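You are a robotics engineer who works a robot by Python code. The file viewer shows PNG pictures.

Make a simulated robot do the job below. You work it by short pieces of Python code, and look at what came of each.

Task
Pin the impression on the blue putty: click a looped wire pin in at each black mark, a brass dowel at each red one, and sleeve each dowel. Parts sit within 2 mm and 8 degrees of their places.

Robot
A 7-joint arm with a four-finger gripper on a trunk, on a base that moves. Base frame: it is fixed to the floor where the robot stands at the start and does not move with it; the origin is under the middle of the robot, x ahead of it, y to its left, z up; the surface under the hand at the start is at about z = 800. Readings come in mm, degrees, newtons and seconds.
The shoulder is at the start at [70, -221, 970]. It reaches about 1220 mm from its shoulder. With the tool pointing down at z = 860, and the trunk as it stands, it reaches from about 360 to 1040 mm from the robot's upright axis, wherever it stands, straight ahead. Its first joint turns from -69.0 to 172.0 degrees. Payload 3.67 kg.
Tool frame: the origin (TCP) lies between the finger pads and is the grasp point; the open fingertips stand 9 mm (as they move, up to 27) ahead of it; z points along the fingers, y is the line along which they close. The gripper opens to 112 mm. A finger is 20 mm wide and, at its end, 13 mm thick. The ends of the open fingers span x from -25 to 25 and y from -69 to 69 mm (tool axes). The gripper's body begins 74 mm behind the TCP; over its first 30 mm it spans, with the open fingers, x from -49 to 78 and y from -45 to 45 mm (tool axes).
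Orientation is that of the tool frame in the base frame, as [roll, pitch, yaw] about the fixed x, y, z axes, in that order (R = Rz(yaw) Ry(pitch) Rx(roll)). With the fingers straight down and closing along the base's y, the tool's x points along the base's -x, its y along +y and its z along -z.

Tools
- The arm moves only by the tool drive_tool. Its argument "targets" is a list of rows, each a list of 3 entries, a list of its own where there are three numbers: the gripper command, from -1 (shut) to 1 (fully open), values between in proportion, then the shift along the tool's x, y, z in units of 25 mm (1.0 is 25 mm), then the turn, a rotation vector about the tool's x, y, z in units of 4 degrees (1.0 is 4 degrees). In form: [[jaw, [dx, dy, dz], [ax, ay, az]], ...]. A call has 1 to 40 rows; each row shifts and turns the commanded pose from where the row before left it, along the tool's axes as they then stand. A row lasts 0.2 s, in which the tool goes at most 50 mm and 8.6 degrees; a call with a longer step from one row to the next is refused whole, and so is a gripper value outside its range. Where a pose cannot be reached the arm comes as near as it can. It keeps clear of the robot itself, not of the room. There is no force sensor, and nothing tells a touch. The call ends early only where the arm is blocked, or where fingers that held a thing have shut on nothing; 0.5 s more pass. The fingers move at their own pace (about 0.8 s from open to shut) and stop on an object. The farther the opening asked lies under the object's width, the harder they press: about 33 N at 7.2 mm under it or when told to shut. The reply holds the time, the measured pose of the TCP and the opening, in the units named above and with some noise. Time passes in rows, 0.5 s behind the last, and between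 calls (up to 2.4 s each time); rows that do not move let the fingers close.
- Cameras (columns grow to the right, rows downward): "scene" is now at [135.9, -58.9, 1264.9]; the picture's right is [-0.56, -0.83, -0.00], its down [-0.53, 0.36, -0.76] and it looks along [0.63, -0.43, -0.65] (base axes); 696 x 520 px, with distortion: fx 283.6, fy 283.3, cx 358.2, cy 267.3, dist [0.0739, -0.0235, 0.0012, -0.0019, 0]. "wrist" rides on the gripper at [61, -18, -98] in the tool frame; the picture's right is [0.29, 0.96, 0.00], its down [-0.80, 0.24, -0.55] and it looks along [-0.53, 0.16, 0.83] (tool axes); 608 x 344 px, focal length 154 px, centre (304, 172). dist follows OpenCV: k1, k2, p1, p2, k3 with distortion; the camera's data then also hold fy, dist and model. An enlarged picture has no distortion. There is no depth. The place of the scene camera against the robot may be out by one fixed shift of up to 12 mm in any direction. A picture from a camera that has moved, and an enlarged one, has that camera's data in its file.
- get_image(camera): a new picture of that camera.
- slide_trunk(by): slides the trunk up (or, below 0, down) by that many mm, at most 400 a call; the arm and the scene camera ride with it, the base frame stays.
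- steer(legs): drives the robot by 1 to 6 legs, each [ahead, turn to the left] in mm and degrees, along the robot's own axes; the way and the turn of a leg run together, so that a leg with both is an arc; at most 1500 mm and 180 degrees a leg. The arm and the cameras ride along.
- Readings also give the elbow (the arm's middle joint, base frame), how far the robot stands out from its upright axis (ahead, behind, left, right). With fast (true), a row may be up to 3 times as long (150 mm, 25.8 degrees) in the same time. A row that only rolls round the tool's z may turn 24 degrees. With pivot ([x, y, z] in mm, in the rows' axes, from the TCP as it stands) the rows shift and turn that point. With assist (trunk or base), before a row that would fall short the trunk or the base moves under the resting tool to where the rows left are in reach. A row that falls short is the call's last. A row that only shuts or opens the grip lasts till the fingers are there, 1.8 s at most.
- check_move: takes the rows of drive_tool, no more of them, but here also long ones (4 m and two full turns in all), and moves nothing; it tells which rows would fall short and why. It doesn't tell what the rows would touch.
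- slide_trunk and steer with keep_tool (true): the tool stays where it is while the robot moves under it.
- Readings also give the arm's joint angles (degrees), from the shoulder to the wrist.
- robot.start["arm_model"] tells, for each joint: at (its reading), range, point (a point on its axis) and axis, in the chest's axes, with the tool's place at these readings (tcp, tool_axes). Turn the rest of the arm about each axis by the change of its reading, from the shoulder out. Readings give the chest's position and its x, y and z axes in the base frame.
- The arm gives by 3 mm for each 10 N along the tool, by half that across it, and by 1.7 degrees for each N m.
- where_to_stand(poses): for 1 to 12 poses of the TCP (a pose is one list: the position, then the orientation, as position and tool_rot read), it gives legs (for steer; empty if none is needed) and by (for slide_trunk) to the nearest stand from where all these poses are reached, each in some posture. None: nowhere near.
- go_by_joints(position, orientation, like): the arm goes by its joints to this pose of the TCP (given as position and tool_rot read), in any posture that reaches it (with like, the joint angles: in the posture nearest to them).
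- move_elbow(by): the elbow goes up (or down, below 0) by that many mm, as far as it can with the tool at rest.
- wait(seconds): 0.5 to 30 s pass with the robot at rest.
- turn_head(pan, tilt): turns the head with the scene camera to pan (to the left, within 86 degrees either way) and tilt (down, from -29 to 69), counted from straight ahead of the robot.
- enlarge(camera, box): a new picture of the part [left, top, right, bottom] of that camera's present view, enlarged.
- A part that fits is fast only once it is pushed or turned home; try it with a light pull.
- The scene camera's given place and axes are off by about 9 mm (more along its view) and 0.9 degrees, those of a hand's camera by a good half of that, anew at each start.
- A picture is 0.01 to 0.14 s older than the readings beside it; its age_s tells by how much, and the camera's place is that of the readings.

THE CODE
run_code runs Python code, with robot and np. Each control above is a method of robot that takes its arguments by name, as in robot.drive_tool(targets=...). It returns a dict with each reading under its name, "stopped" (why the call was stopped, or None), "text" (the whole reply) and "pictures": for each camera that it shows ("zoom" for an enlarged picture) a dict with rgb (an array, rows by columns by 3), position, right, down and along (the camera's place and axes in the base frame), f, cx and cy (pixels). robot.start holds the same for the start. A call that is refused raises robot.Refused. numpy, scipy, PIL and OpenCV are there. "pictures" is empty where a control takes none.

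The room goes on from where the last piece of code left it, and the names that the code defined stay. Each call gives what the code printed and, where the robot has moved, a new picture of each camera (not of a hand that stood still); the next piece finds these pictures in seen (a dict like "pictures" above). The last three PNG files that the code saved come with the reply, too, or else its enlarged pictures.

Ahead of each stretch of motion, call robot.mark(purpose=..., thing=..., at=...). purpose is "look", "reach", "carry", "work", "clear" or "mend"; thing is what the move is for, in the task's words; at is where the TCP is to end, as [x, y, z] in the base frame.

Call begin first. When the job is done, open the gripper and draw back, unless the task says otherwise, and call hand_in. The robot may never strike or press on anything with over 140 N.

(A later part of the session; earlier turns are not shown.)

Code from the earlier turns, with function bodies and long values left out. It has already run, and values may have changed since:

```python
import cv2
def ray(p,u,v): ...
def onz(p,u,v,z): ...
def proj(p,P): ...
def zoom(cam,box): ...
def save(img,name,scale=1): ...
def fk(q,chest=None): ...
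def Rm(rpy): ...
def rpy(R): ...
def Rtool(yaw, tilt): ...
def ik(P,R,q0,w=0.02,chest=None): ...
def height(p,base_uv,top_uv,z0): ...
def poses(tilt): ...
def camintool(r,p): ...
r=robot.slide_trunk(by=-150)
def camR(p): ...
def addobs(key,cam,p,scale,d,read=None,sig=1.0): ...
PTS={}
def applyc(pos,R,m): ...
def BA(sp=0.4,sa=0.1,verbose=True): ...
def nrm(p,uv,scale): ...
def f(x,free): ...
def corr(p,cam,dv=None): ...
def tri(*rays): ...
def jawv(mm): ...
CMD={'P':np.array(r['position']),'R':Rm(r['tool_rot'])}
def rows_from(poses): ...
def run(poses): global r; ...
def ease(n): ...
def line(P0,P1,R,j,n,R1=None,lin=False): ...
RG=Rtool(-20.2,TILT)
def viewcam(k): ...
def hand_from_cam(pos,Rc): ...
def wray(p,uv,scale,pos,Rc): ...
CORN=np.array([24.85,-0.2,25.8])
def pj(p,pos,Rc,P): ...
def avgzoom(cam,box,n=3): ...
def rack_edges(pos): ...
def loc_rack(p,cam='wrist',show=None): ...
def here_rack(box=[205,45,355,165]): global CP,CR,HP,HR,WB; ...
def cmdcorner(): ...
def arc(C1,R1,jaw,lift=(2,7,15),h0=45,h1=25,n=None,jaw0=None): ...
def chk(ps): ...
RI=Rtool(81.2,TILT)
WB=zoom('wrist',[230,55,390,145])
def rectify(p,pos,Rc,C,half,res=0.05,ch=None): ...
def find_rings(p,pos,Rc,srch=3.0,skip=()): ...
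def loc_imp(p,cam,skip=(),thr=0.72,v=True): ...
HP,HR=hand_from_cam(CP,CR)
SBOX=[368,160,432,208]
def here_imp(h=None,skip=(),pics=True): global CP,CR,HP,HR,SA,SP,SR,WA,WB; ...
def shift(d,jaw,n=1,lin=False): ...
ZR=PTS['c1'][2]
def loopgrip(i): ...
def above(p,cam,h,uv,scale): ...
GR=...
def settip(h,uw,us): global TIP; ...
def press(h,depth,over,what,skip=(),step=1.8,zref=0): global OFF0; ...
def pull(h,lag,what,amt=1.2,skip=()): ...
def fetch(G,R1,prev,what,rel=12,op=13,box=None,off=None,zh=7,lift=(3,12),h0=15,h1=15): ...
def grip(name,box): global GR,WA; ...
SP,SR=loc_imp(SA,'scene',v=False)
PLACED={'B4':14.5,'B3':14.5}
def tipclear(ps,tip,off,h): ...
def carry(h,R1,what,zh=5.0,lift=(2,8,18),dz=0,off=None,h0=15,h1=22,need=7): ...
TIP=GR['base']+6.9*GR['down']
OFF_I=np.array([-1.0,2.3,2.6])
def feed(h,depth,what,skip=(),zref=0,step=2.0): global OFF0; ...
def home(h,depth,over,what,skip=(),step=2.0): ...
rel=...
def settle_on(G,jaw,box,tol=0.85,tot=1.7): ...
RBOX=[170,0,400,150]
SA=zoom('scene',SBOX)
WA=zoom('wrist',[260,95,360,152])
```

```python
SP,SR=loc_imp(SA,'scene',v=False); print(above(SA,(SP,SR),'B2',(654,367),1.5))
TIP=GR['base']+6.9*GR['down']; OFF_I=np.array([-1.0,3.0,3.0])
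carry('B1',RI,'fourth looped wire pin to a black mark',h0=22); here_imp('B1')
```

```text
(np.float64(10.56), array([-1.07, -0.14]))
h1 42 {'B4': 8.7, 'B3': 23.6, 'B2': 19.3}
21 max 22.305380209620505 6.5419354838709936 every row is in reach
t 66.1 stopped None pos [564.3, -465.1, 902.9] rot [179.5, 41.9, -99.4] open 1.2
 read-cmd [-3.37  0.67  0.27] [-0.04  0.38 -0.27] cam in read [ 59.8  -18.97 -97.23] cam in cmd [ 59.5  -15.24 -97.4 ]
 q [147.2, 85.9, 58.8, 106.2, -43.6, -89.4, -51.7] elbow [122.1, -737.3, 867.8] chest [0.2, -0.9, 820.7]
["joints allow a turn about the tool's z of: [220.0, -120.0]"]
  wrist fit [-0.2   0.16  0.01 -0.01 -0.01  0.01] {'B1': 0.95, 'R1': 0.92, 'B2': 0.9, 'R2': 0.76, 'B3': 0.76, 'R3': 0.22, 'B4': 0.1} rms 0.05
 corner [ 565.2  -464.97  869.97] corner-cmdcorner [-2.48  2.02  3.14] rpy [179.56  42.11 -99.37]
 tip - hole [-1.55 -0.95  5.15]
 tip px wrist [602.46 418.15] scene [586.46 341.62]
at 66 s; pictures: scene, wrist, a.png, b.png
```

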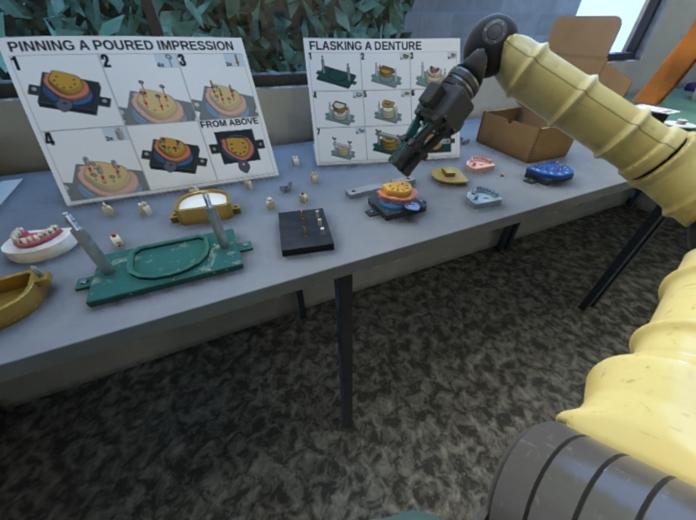

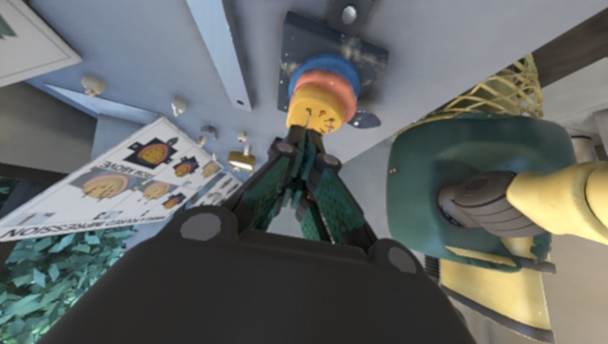

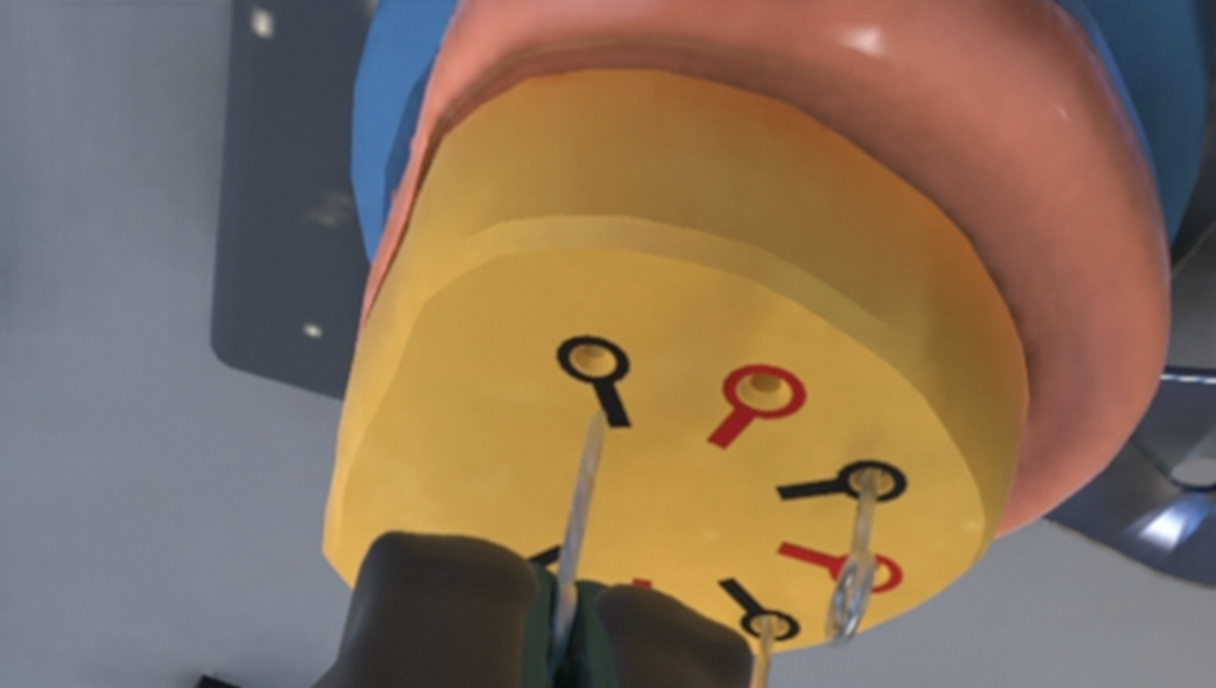

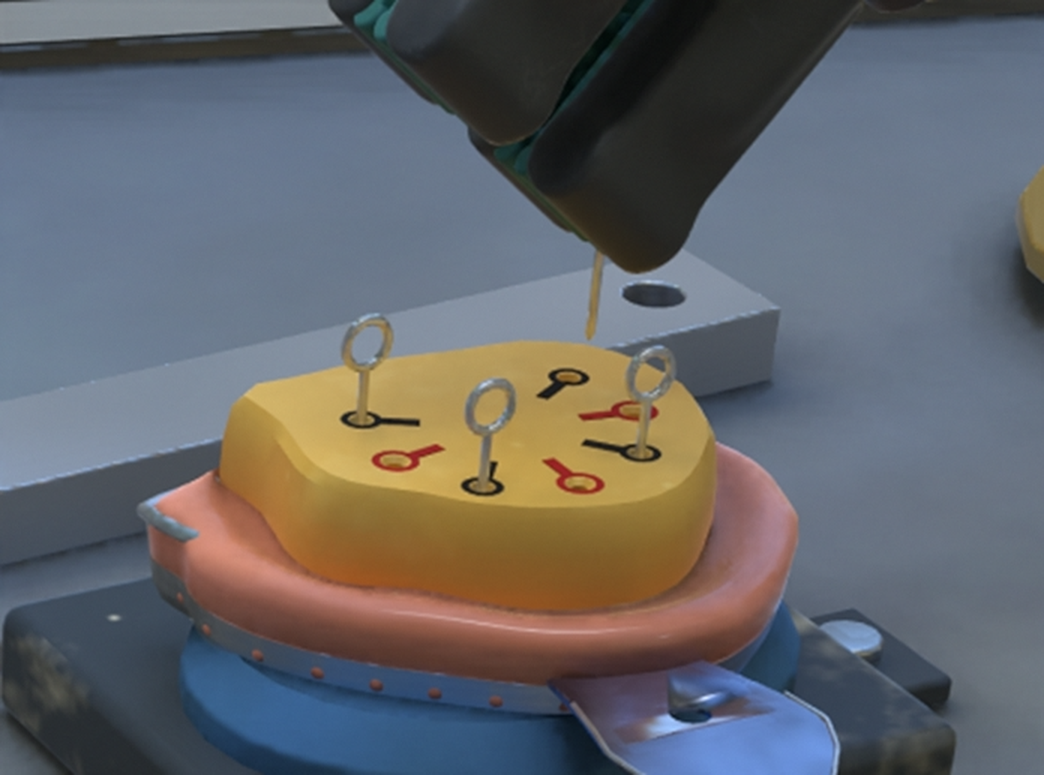

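```python
_hi=here_imp
def here_imp(h=None,skip=(),pics=True): return _hi(h,(),pics)
settip('B1',(600,411),(590,340))
rel,lag=feed('B1',2.0,'feed the fourth looped wire pin into its hole')
if rel[2]<-1.2 and np.hypot(*rel[:2])<0.9:
    rel,lag=home('B1',8,4.2,'click the fourth looped wire pin home')
    if rel[2]<-7.5: pull('B1',lag,'light pull on the fourth looped wire pin')
```

```text
tip [33.7  -0.22 34.71] was [33.16  0.11 35.19] gap [0.04 0.04] rel [-1.33 -1.71  5.13]
t 67.2 stopped None pos [566.5, -462.9, 895.4] rot [179.7, 41.8, -99.4] open 1.2
 read-cmd [-2.51  1.15 -0.09] [-0.16  0.25 -0.4 ] cam in read [ 59.66 -18.27 -98.11] cam in cmd [ 58.96 -14.98 -97.77]
 q [146.9, 86.1, 58.5, 106.7, -43.9, -88.8, -51.9] elbow [120.7, -737.6, 867.1] chest [0.2, -1.0, 820.7]
["joints allow a turn about the tool's z of: [220.0, -120.0]"]
  wrist fit [-0.29  0.06 -0.11 -0.01 -0.01  0.01] {'B1': 0.89, 'R1': 0.9, 'B2': 0.91, 'R2': 0.75, 'B3': 0.58, 'R3': 0.27, 'B4': -0.15} rms 0.14
 corner [ 566.5  -463.27  863.31] corner-cmdcorner [-2.52  2.    3.62] rpy [179.73  42.08 -99.24]
 tip - hole [-0.01 -0.03 -1.53]
 tip px wrist [600.46 410.68] scene [566.62 388.34]
 lag [-0.03 -0.02  0.47]
t 68.7 stopped None pos [566.0, -463.0, 890.1] rot [179.7, 41.9, -99.2] open 1.2
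 read-cmd [-3.01  1.02  4.81] [-0.06  0.24 -0.2 ] cam in read [ 60.58 -18.23 -98.38] cam in cmd [  56.88  -14.83 -101.68]
 q [146.6, 86.4, 58.2, 106.9, -44.2, -88.4, -52.3] elbow [119.7, -735.5, 865.2] chest [-0.1, -0.7, 821.0]
["joints allow a turn about the tool's z of: [220.0, -120.0]"]
  wrist fit [-0.67 -0.35  0.67  0.02 -0.03 -0.02] {'B1': 0.9, 'R1': 0.92, 'B2': 0.91, 'R2': 0.79, 'B3': 0.45, 'R3': -0.03, 'B4': -0.12} rms 0.32
 corner [ 566.68 -463.54  856.99] corner-cmdcorner [-2.35  1.7   7.5 ] rpy [179.74  42.13 -99.23]
 tip - hole [ 0.17 -0.29 -7.84]
 tip px wrist [600.46 410.68] scene [561.36 434.97]
 lag [ 0.13 -0.31  4.36]
t 69.7 stopped None pos [566.2, -463.3, 890.1] rot [179.3, 42.0, -99.7] open 1.2
 read-cmd [-2.81  0.72 -0.75] [ 0.08  0.51 -0.43] cam in read [ 59.57 -19.24 -97.61] cam in cmd [ 60.09 -15.81 -96.83]
 q [146.7, 86.2, 58.1, 106.8, -44.0, -88.6, -52.0] elbow [122.8, -736.0, 865.9] chest [0.3, -1.3, 819.8]
["joints allow a turn about the tool's z of: [220.0, -120.0]"]
  wrist fit [-0.34  0.25  0.15 -0.01 -0.02  0.01] {'B1': 0.9, 'R1': 0.91, 'B2': 0.89, 'R2': 0.74, 'B3': 0.46, 'R3': 0.01, 'B4': -0.12} rms 0.17
 corner [ 566.93 -463.28  857.33] corner-cmdcorner [-2.1   1.97  2.28] rpy [179.27  42.02 -99.55]
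 tip - hole [ 0.34 -0.03 -7.51]
 tip px wrist [600.46 410.68] scene [556.03 428.1 ]
 lag [ 0.38 -0.05 -0.87]
at 70 s; pictures: scene, wrist, a.png, b.png
```

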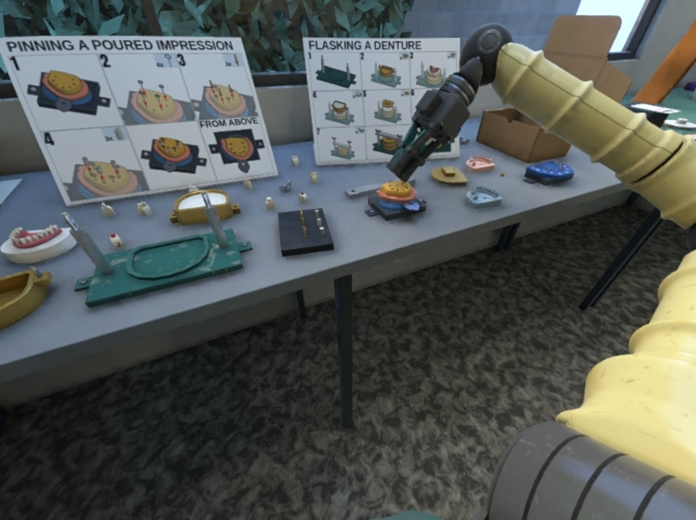

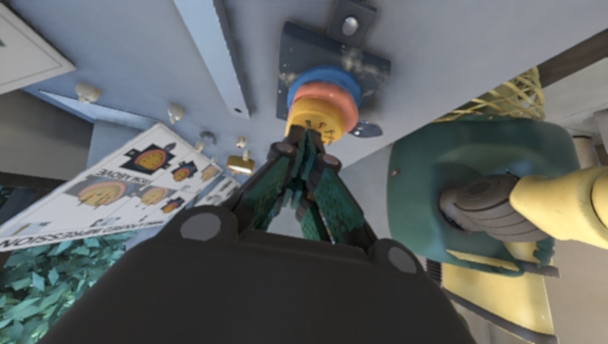

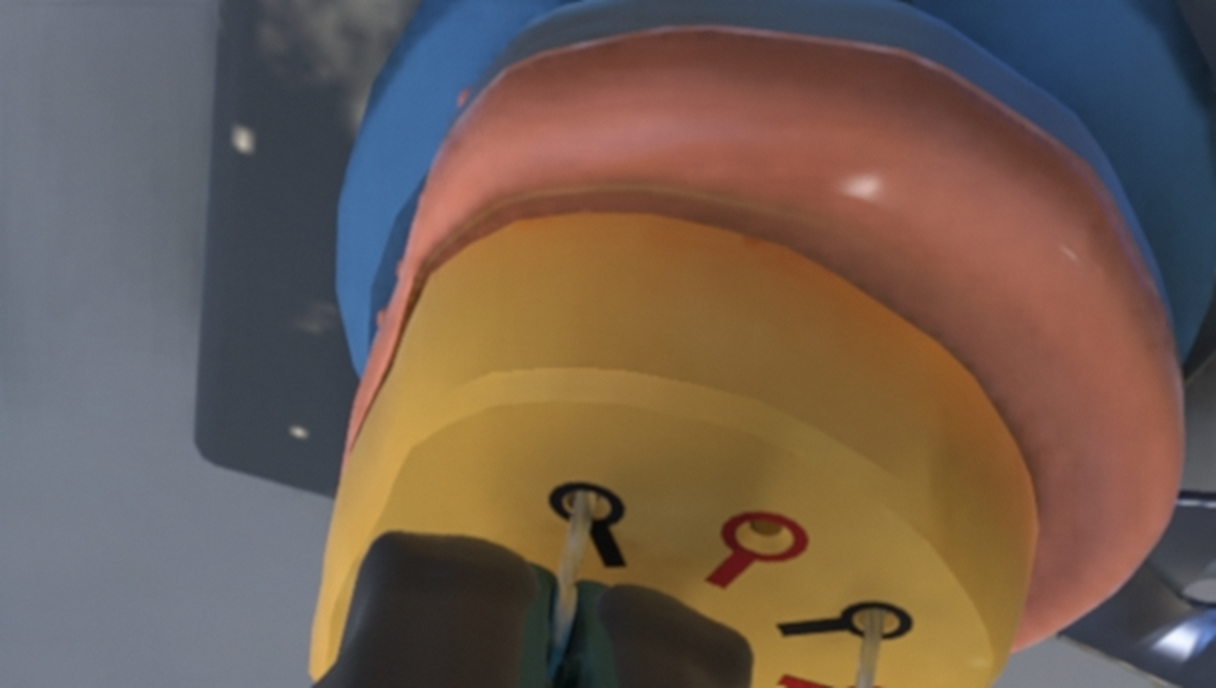

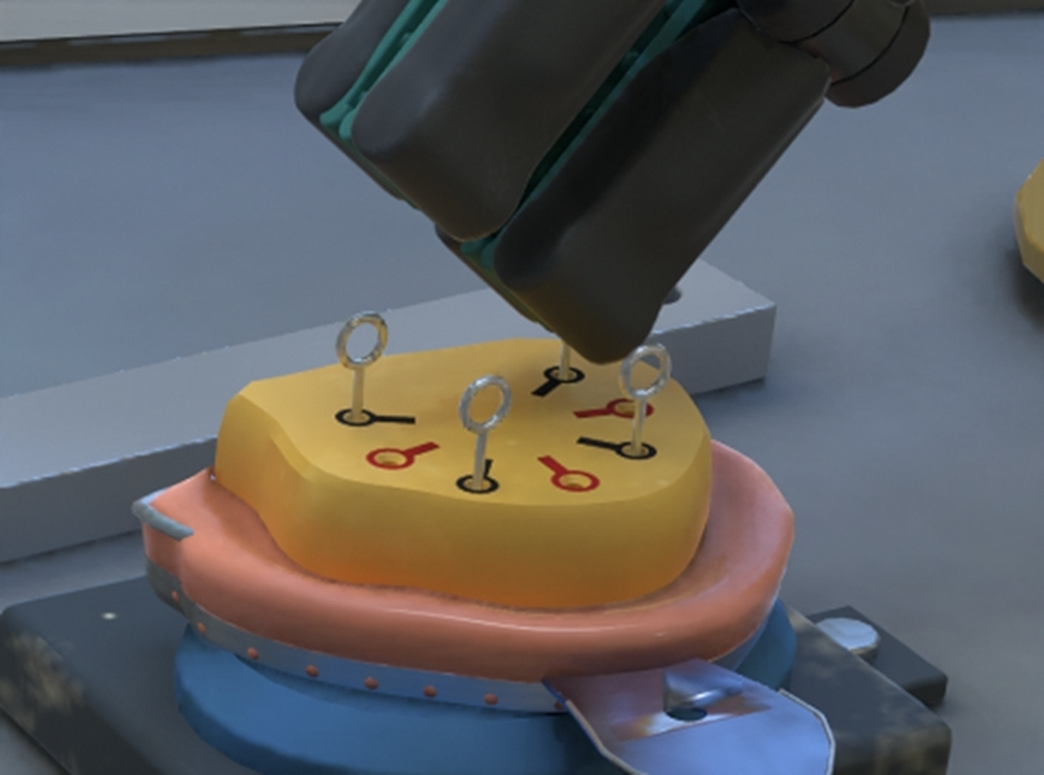

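```python
PLACED['B1']=14.5
def dowgrip(i): return np.r_[(PTS['d%d'%i][:2]+PTS['t%d'%i][:2])/2,ZR+9.0]
RBOX=[190,50,400,169]
fetch(dowgrip(1),RI,'fourth looped wire pin','first brass dowel',rel=9,op=13.5,box=RBOX,lift=(4,16),off=np.array([-1.5,2.5,3.0]),zh=9,h1=25)
SA=zoom('scene',SBOX); save(SA,'c.png',1.5)
WA=zoom('wrist',[260,95,360,152]); save(WB,'a.png',2); SB=zoom('scene',[272,190,342,250]); save(SB,'b.png',1.5)
```

```text
t 70.5 stopped None pos [567.3, -462.8, 891.5] rot [-179.9, 42.2, -99.1] open 8.1
 read-cmd [-1.71  1.22  0.65] [ 0.19 -0.1  -0.37] cam in read [ 58.82 -19.24 -97.3 ] cam in cmd [ 58.09 -16.62 -97.04]
 q [146.8, 86.3, 58.2, 106.9, -44.1, -88.2, -52.3] elbow [122.8, -736.0, 865.9] chest [0.6, -1.2, 822.2]
["joints allow a turn about the tool's z of: [220.0, -120.0]"]
13 max 36.3554716777754 7.543312288743922e-15 every row is in reach
t 73.6 stopped None pos [551.4, -224.1, 868.3] rot [-179.9, 42.2, -99.1] open 14.0
 read-cmd [-1.13  1.54  1.11] [ 0.19 -0.1  -0.37] cam in read [ 59.31 -17.38 -97.35] cam in cmd [ 57.97 -15.28 -97.16]
 q [142.3, 73.1, 59.0, 125.3, -44.4, -62.3, -35.3] elbow [196.2, -709.3, 951.3] chest [-0.1, 0.5, 819.5]
["joints allow a turn about the tool's z of: [220.0, -140.0]"]
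 rack fit [-1.07 -0.02 -0.75 -0.01  0.06  0.01] inl 143 / 145 med 0.09
 corner [ 551.3  -224.06  835.96] corner-cmdcorner [-1.25  2.8   4.58] rpy [179.97  42.37 -98.94]
 at hover [ 0.25  0.3  10.58]
at 74 s; pictures: scene, wrist, c.png, a.png, b.png
```

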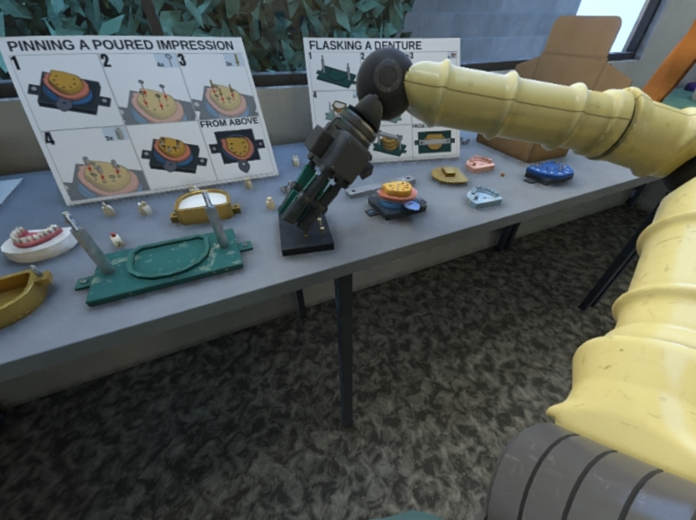

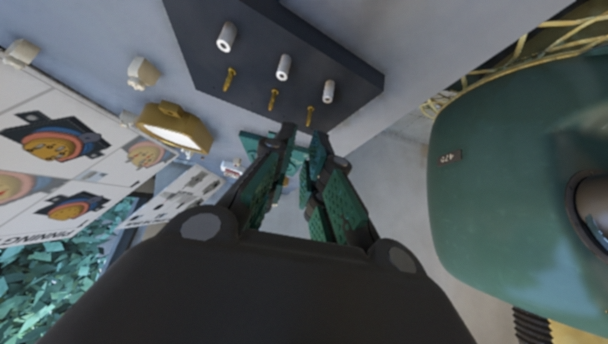

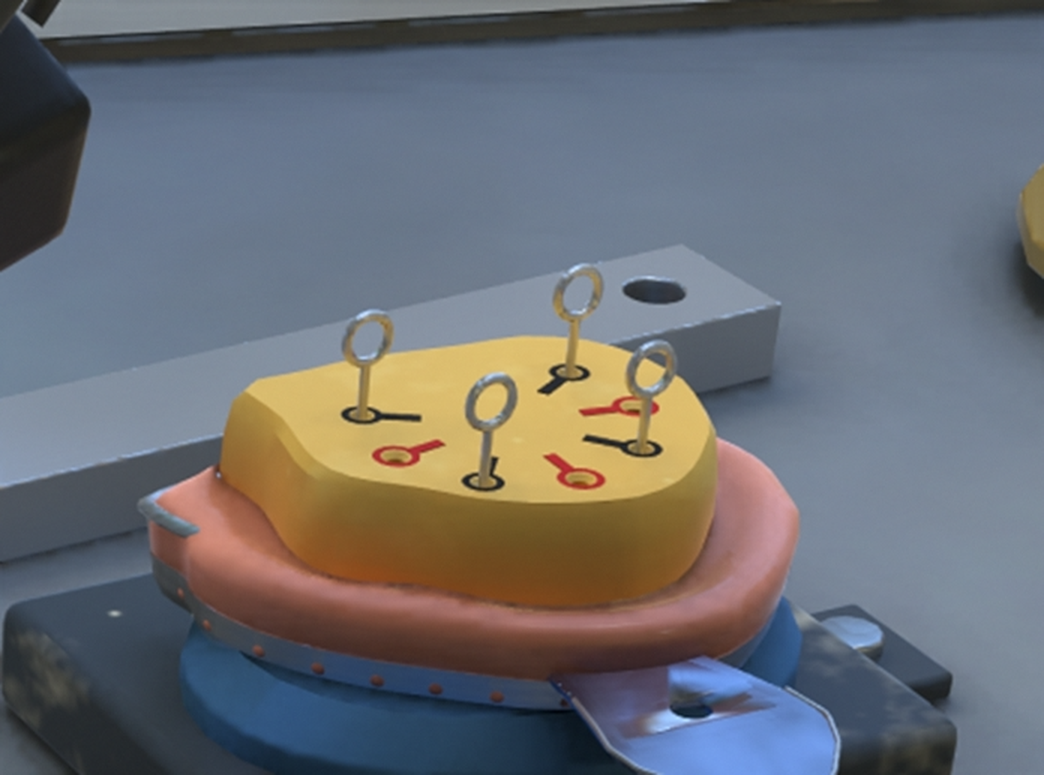

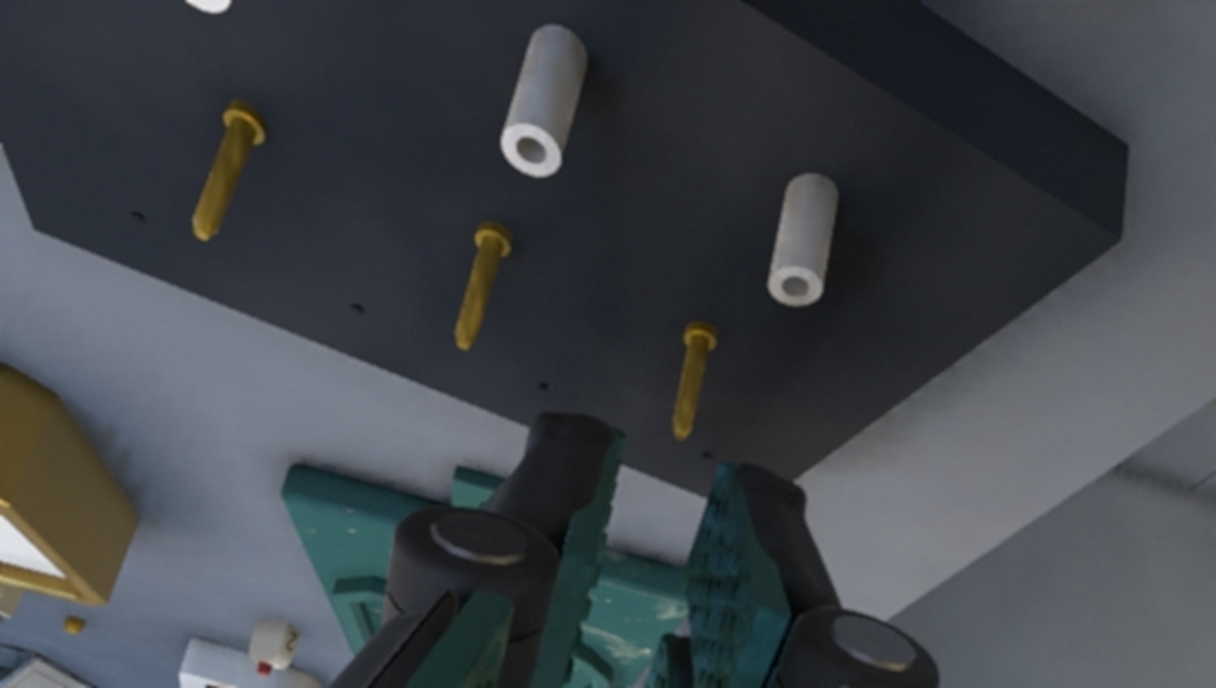

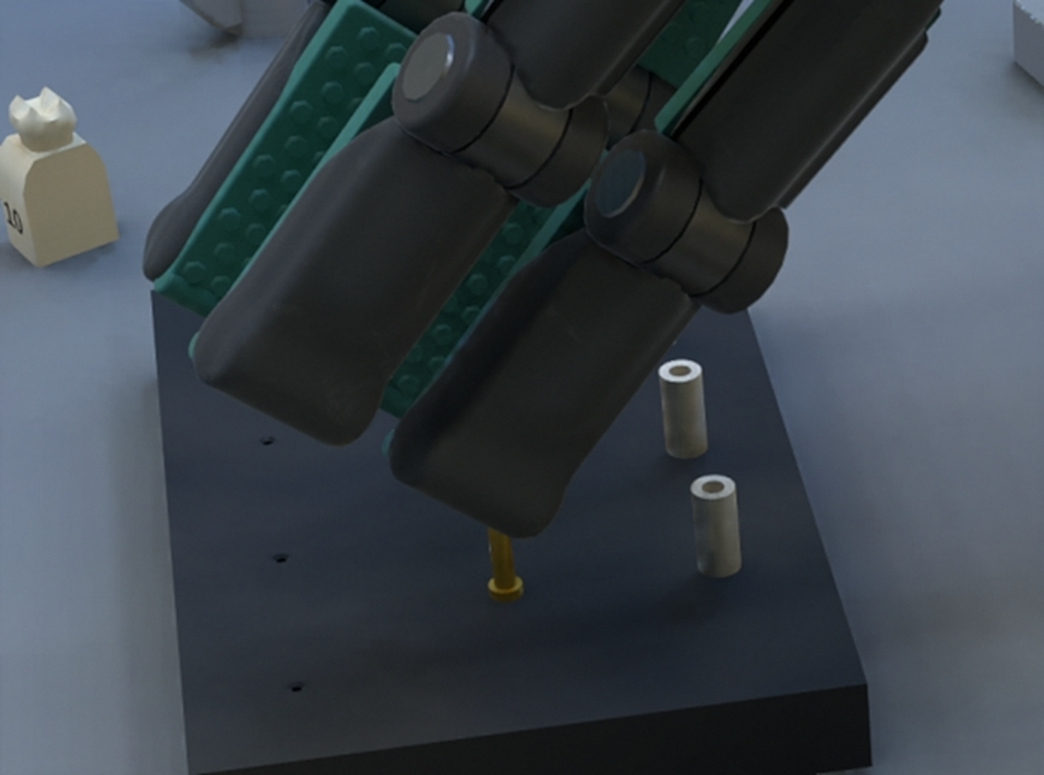

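```python
SP,SR=loc_imp(SA,'scene',v=False); print(above(SA,(SP,SR),'B1',(578,292),1.5))
addobs('w6','wrist',WB,2,dict(c2=(1122,239),c3=(33,229),s1=(795.5,286),s2=(531,150),d1=(700,340),d2=(492.5,243),d3=(243.5,127),t1=(681,437),t2=(463,347),t3=(203,236),h1=(707,455),h2=(543.5,386.5),h3=(357,309),h4=(138,217)),r)
old=PTS['R2'].copy(); BA(sp=0.7,sa=0.1); print(PTS['R2']-old); ZR=PTS['c1'][2]; ZT=ZR-13.7
for n in ('d1','t1','d2','t2','d3','t3','s1','s2','s3'): print(n,PTS[n]-[0,0,ZR])
RBOX=[190,40,400,159]; here_rack(RBOX)
if settle_on(dowgrip(1),jawv(13.5),RBOX): grip('d1',RBOX)
WA=zoom('wrist',[260,95,360,152]); save(WA,'a.png',2); SB=zoom('scene',[272,190,342,250]); save(SB,'b.png',1.5)
```

```text
(np.float64(10.86), array([1.  , 0.12]))
cost 54.786079125256165 rms 0.5806265723548435 {'wrist': array([ 4.37,  2.55, -3.53, -0.55,  0.01,  0.12]), 'scene': array([-7.09,  0.94, 11.57, -0.06,  0.53, -0.41])} sd [0.85 1.74 0.69 0.07 0.14 0.08 1.49 1.93 1.46 0.09 0.14 0.12]
w0 [-0.44 -0.1   0.06 -0.01 -0.02 -0.01]
s1 [ 0.06  0.11  0.04 -0.   -0.    0.03]
w1 [ 0.19 -0.24 -0.09 -0.01 -0.    0.05]
w2 [ 0.45  0.58  0.8   0.01 -0.05 -0.05]
s2 [-0.19 -0.03 -0.1   0.    0.01  0.02]
w3 [ 0.02 -0.31  0.21  0.05 -0.01 -0.  ]
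w4 [-0.11 -0.2  -0.94 -0.07  0.05 -0.  ]
w5 [ 0.54  0.3   0.09 -0.01  0.03 -0.  ]
s5 [ 0.08 -0.07  0.11 -0.    0.   -0.05]
w6 [-0.43  0.14 -0.29  0.    0.01  0.03]
big ('w2', 'bolt1') [-0.37  4.04]
big ('w3', 'c1') [-0.22  2.69]
[-0.27 -0.31 -0.04]
d1 [ 550.43 -224.37    1.46]
t1 [ 550.37 -224.39   17.97]
d2 [ 580.39 -235.39    1.4 ]
t2 [ 580.24 -235.42   18.06]
d3 [ 610.24 -246.45    1.5 ]
t3 [ 610.15 -246.41   18.01]
s1 [ 540.11 -252.52   13.07]
s2 [ 570.08 -263.53   13.08]
s3 [ 600.04 -274.54   13.09]
 rack fit [-0.58  0.17 -0.36 -0.02  0.09  0.04] inl 152 / 152 med 0.1
 corner [ 550.86 -224.3   836.11] corner-cmdcorner [-1.68  2.57  4.72] rpy [179.91  42.36 -98.92]
t 74.5 stopped None pos [551.4, -224.3, 856.3] rot [-180.0, 42.0, -99.3] open 14.0
 read-cmd [-0.67  1.42 -0.2 ] [-0.  -0.  -0.5] cam in read [ 60.8  -19.79 -97.4 ] cam in cmd [ 60.08 -17.95 -96.49]
 q [141.7, 73.5, 58.3, 125.8, -45.2, -61.5, -35.7] elbow [194.0, -711.6, 949.4] chest [0.0, 0.5, 819.5]
["joints allow a turn about the tool's z of: [220.0, -140.0]"]
 rack fit [ 0.71  0.44  0.46 -0.16  0.04 -0.01] inl 151 / 152 med 0.01
 corner [ 551.51 -225.06  823.39] corner-cmdcorner [-0.58  1.89  2.7 ] rpy [179.86  42.4  -98.96]
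 err [-1.11  0.68  2.03] lat 1.2
t 75.2 stopped None pos [550.2, -223.2, 858.6] rot [-180.0, 42.1, -99.0] open 14.0
 read-cmd [-0.98  1.98  0.48] [ 0.1  -0.02 -0.2 ] cam in read [ 60.47 -18.54 -97.23] cam in cmd [ 59.03 -16.89 -96.31]
 q [141.9, 73.4, 58.4, 125.9, -45.1, -61.5, -35.5] elbow [195.0, -711.8, 948.0] chest [-0.1, 0.4, 819.5]
["joints allow a turn about the tool's z of: [220.0, -140.0]"]
 rack fit [ 0.11  0.08  0.33 -0.08  0.08 -0.04] inl 147 / 148 med 0.01
 corner [ 550.43 -223.66  825.37] corner-cmdcorner [-0.77  2.74  3.05] rpy [179.93  42.39 -98.91]
 err [-0.03 -0.72  0.05] lat -0.08
t 75.7 stopped None pos [550.3, -224.6, 857.0] rot [-180.0, 42.2, -99.3] open 2.7
 read-cmd [-0.88  0.58 -1.12] [ 0.2  -0.03 -0.5 ] cam in read [ 58.64 -19.21 -97.04] cam in cmd [ 59.52 -17.3  -95.82]
 q [141.8, 73.5, 58.3, 125.9, -45.1, -61.5, -35.6] elbow [195.6, -710.5, 948.0] chest [-0.1, 0.5, 819.5]
["joints allow a turn about the tool's z of: [220.0, -140.0]"]
 rack fit [ 0.47  0.   -0.4  -0.17  0.12 -0.09] inl 151 / 151 med 0.01
 corner [ 550.52 -224.43  824.83] corner-cmdcorner [-0.67  1.97  2.51] rpy [179.91  42.44 -98.93]
{'base': array([30.49, -0.11, 32.04]), 'down': array([ 0.67, -0.  ,  0.74])}
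at 76 s; pictures: scene, wrist, a.png, b.png
```

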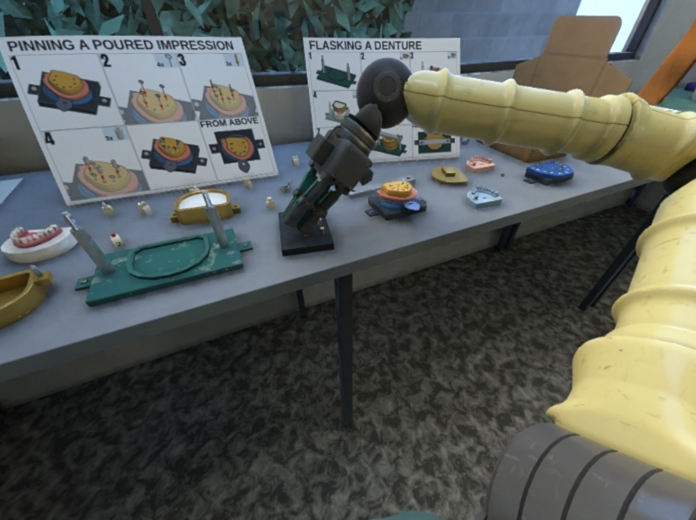

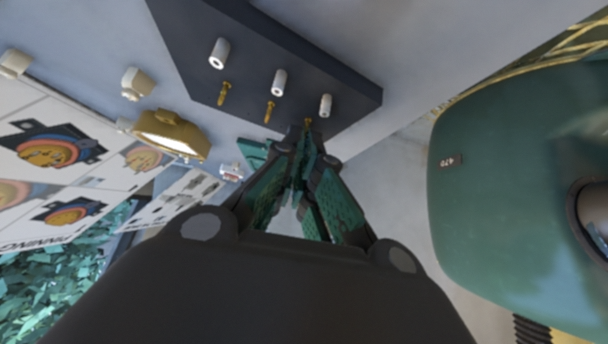

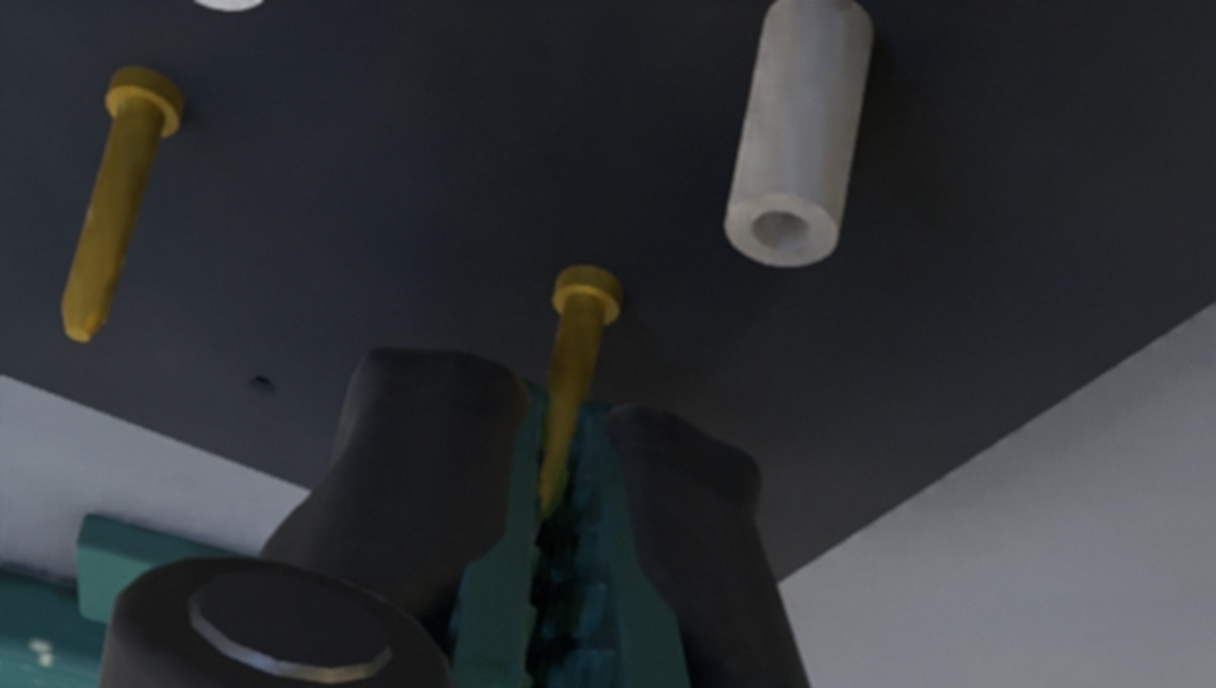

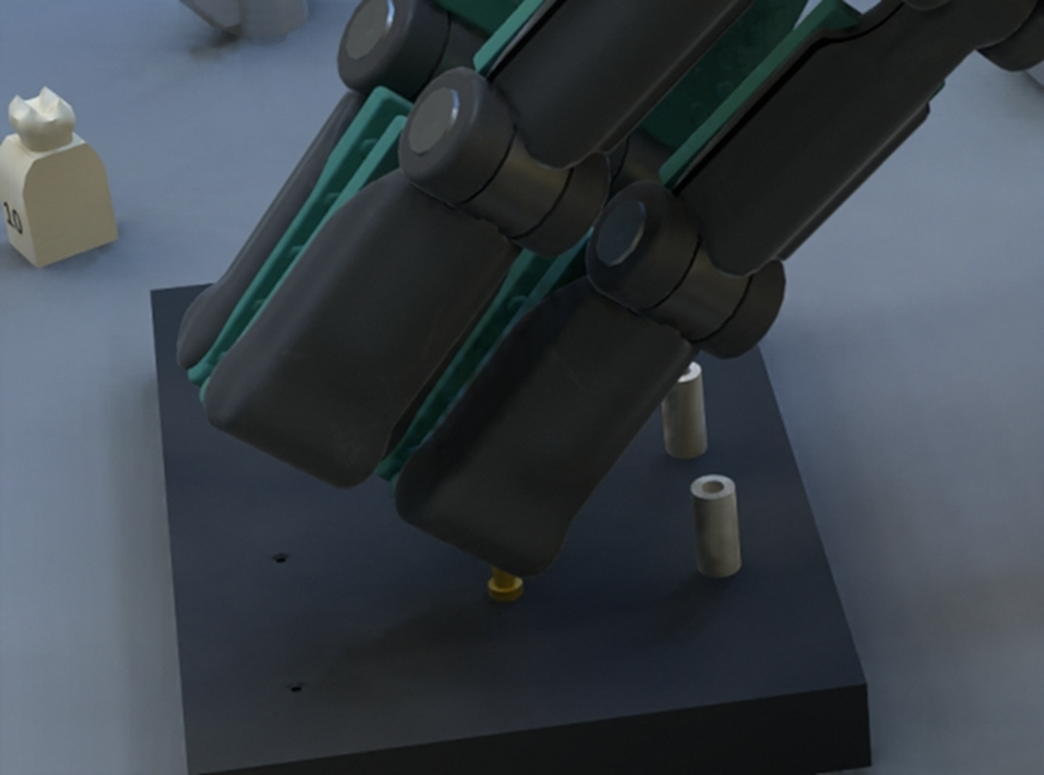

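```python
def vrect(p,cam,C,u,half=6,z0=-2,z1=20,res=0.04):
    a=np.arange(-half,half,res); z=np.arange(z1,z0,-res); A,Z=np.meshgrid(a,z)
    P=np.array(C)+A.reshape(-1,1)*np.array(u)+Z.reshape(-1,1)*np.array([0,0,1.])
    uv=pj(p,*cam,P).astype(np.float32)
    im=cv2.remap(p['rgb'],uv[:,0].reshape(A.shape),uv[:,1].reshape(A.shape),cv2.INTER_CUBIC)
    return im
UL=np.array([np.cos(np.radians(81.2)),np.sin(np.radians(81.2)),0])
def loops_pic(p,cam,name,marks=(0,6.5,10.5,14.5)):
    ims=[]
    for h in ('B1','B2','B3','B4'):
        im=vrect(p,cam,PTS[h],UL,z1=17).copy()
        for z in marks: im[int(round((17-z)/.04)),::3]=(255,0,255)
        im[::3,150]=(255,0,255); ims.append(im)
    save(np.hstack(ims),name)
SZ=avgzoom('scene',[380,168,420,198],4); cam=loc_imp(SZ,'scene')
loops_pic(SZ,cam,'a.png'); loops_pic(SA,loc_imp(SA,'scene'),'b.png'); save(SZ,'c.png',1.5)
```

```text
scene fit [ 0.06 -0.1   0.32  0.   -0.    0.01] {'B1': 0.87, 'R1': 0.79, 'B2': 0.88, 'R2': 0.9, 'B3': 0.86, 'R3': 0.91, 'B4': 0.88} rms 0.17
  scene fit [ 0.04 -0.07 -0.02  0.    0.    0.01] {'B1': 0.87, 'R1': 0.75, 'B2': 0.87, 'R2': 0.88, 'B3': 0.86, 'R3': 0.87, 'B4': 0.88} rms 0.08
at 76 s; pictures: a.png, b.png, c.png
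```

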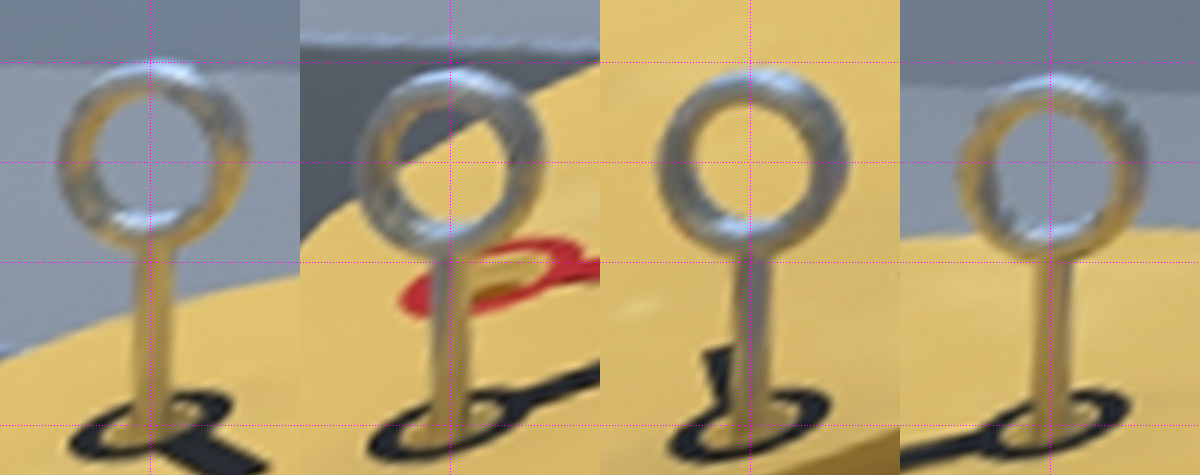

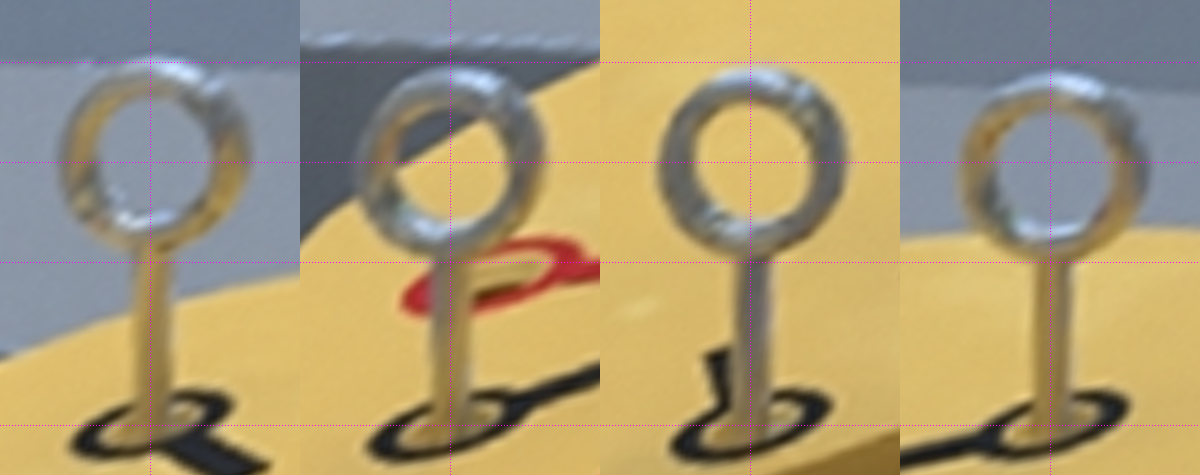

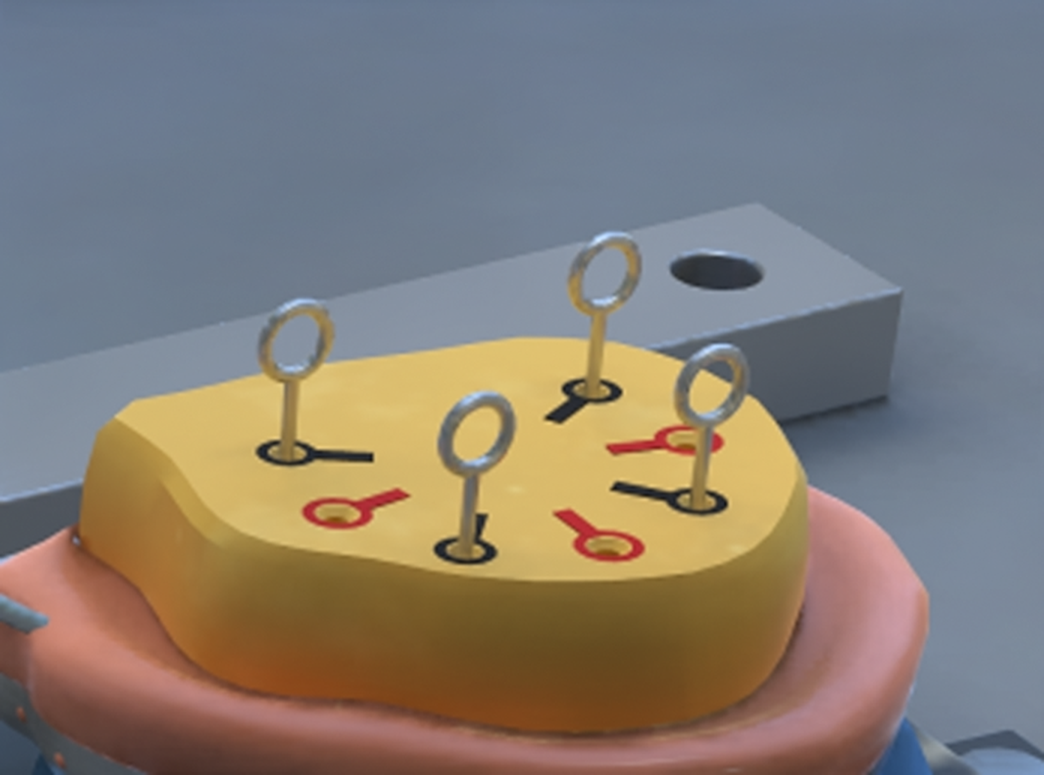

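```python
TIP=GR['base']+7*GR['down']; OFF_I=np.array([-1.5,2.2,3.0])
carry('R2',RI,'first brass dowel to a red mark',zh=5.5,h0=20); here_imp('R2')
```

```text
h1 87 {'B4': 26.8, 'B3': 7.2, 'B2': 8.4, 'B1': 27.4}
13 max 38.383985023653736 1.3795374490844539e-14 every row is in reach
t 78.7 stopped None pos [541.4, -444.1, 906.6] rot [-180.0, 42.2, -99.3] open 2.7
 read-cmd [-1.85  1.31  0.67] [ 0.2  -0.03 -0.5 ] cam in read [ 59.88 -19.3  -96.55] cam in cmd [ 59.14 -16.32 -96.27]
 q [149.7, 87.5, 58.7, 110.5, -43.5, -88.7, -48.2] elbow [112.2, -736.9, 858.1] chest [-0.1, 0.2, 819.5]
["joints allow a turn about the tool's z of: [220.0, -120.0]"]
  wrist fit [ 0.52  0.82  0.44 -0.   -0.13  0.04] {'B1': 0.9, 'R1': 0.91, 'B2': 0.92, 'R2': 0.77, 'B3': 0.93, 'R3': 0.91, 'B4': 0.91} rms 0.61
 corner [ 541.88 -443.65  873.59] corner-cmdcorner [-1.38  2.98  3.45] rpy [-179.98   42.36  -99.07]
 tip - hole [0.14 0.88 5.95]
 tip px wrist [607.4  381.14] scene [578.17 434.02]
at 79 s; pictures: scene, wrist, a.png, b.png
```

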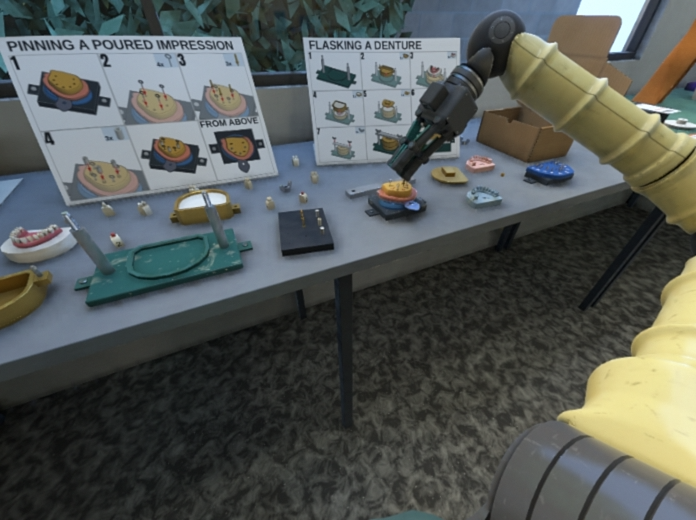

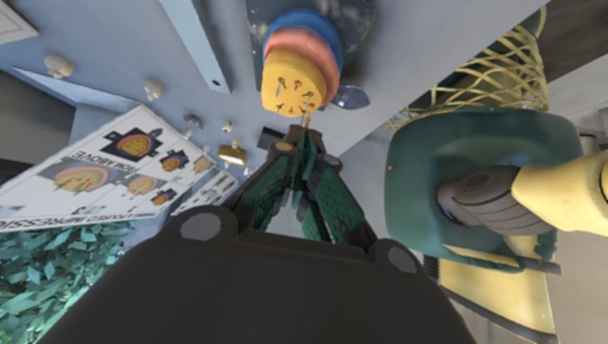

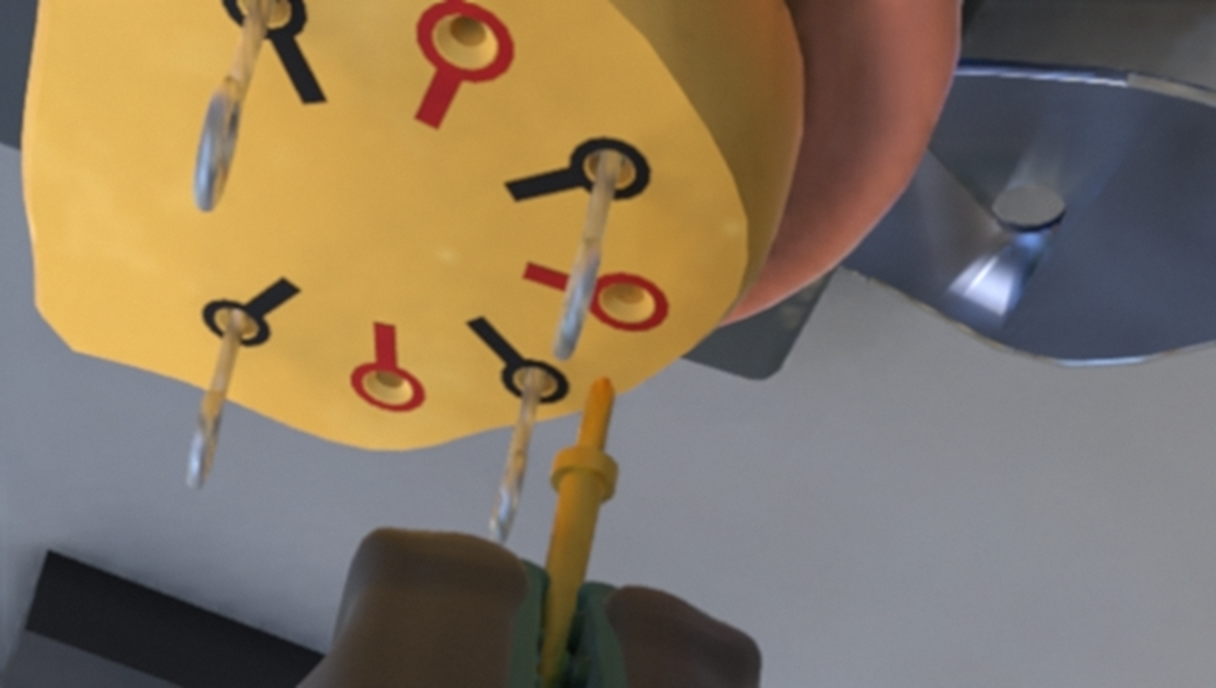

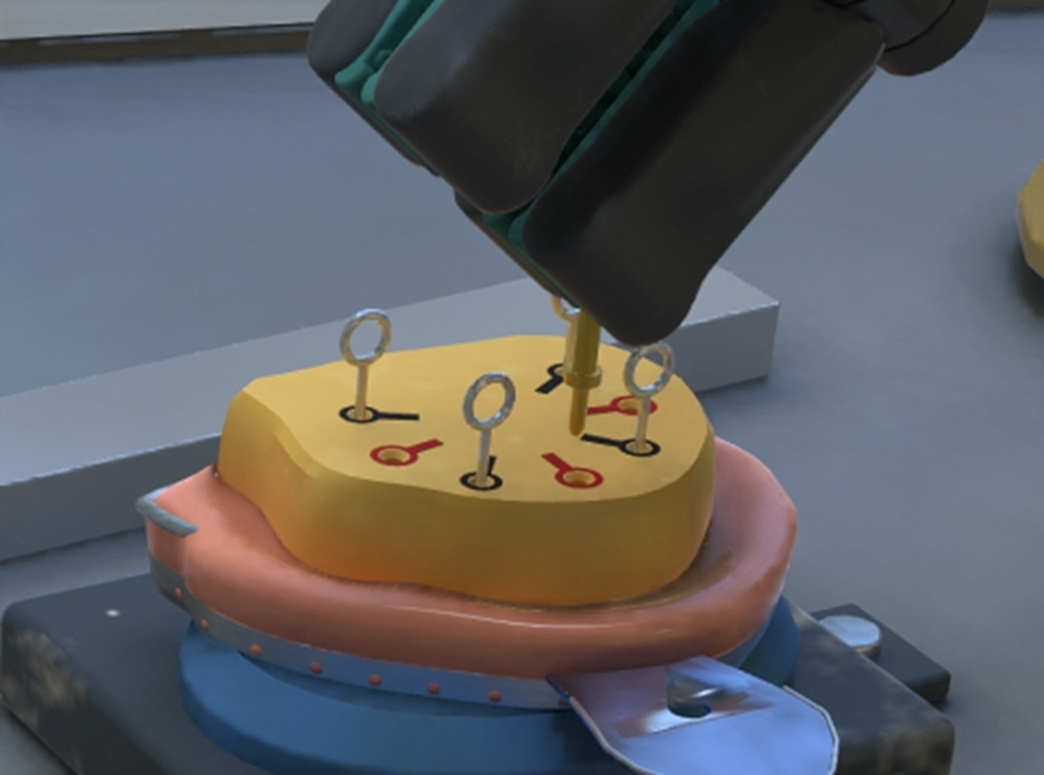

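```python
settip('R2',(604,381),(576.5,434))
rel,lag=feed('R2',2.0,'feed the first brass dowel into its hole')
if rel[2]<-1.2 and np.hypot(*rel[:2])<0.9:
    rel,lag=home('R2',7,4.5,'click the first brass dowel home')
```

```text
tip [35.15 -0.32 37.32] was [35.21 -0.12 37.21] gap [0.02 0.02] rel [0.36 0.97 5.91]
t 79.8 stopped None pos [541.1, -445.1, 899.2] rot [-179.7, 42.3, -98.8] open 2.7
 read-cmd [-1.79  1.28  1.18] [ 0.26 -0.27 -0.2 ] cam in read [ 60.77 -17.23 -97.53] cam in cmd [ 59.76 -14.76 -97.51]
 q [149.5, 88.3, 58.4, 110.9, -44.0, -88.5, -48.7] elbow [110.2, -738.3, 850.5] chest [0.0, 0.3, 819.6]
["joints allow a turn about the tool's z of: [220.0, -120.0]"]
  wrist fit [-0.74  0.66  0.75 -0.04 -0.03  0.04] {'B1': 0.91, 'R1': 0.93, 'B2': 0.91, 'R2': 0.69, 'B3': 0.86, 'R3': 0.88, 'B4': 0.9} rms 0.28
 corner [ 541.07 -445.24  866.31] corner-cmdcorner [-1.84  2.36  4.09] rpy [-179.72   42.46  -98.79]
 tip - hole [-0.4  -0.6  -1.36]
 tip px wrist [604.28 380.81] scene [584.92 488.5 ]
 lag [-0.46 -0.62  0.64]
t 81.0 stopped None pos [541.0, -445.2, 892.5] rot [-179.8, 42.2, -98.9] open 2.7
 read-cmd [-2.29  0.58  3.98] [ 0.17 -0.18 -0.23] cam in read [ 59.96 -17.67 -97.64] cam in cmd [  57.49  -14.79 -100.32]
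 q [149.2, 88.5, 58.1, 111.1, -44.4, -88.2, -49.0] elbow [108.7, -741.8, 847.2] chest [-0.5, 0.8, 819.7]
["joints allow a turn about the tool's z of: [220.0, -120.0]"]
  wrist fit [-0.92  0.71  0.37 -0.02 -0.04  0.07] {'B1': 0.91, 'R1': 0.91, 'B2': 0.92, 'R2': 0.51, 'B3': 0.4, 'R3': 0.5, 'B4': 0.91} rms 0.31
 corner [ 541.46 -445.29  860.4 ] corner-cmdcorner [-1.84  1.71  7.68] rpy [-179.9    42.33  -98.91]
 tip - hole [-0.05 -0.69 -7.27]
 tip px wrist [604.28 380.81] scene [576.09 533.76]
 lag [-0.46 -1.27  4.23]
at 81 s; pictures: scene, wrist, a.png, b.png
```

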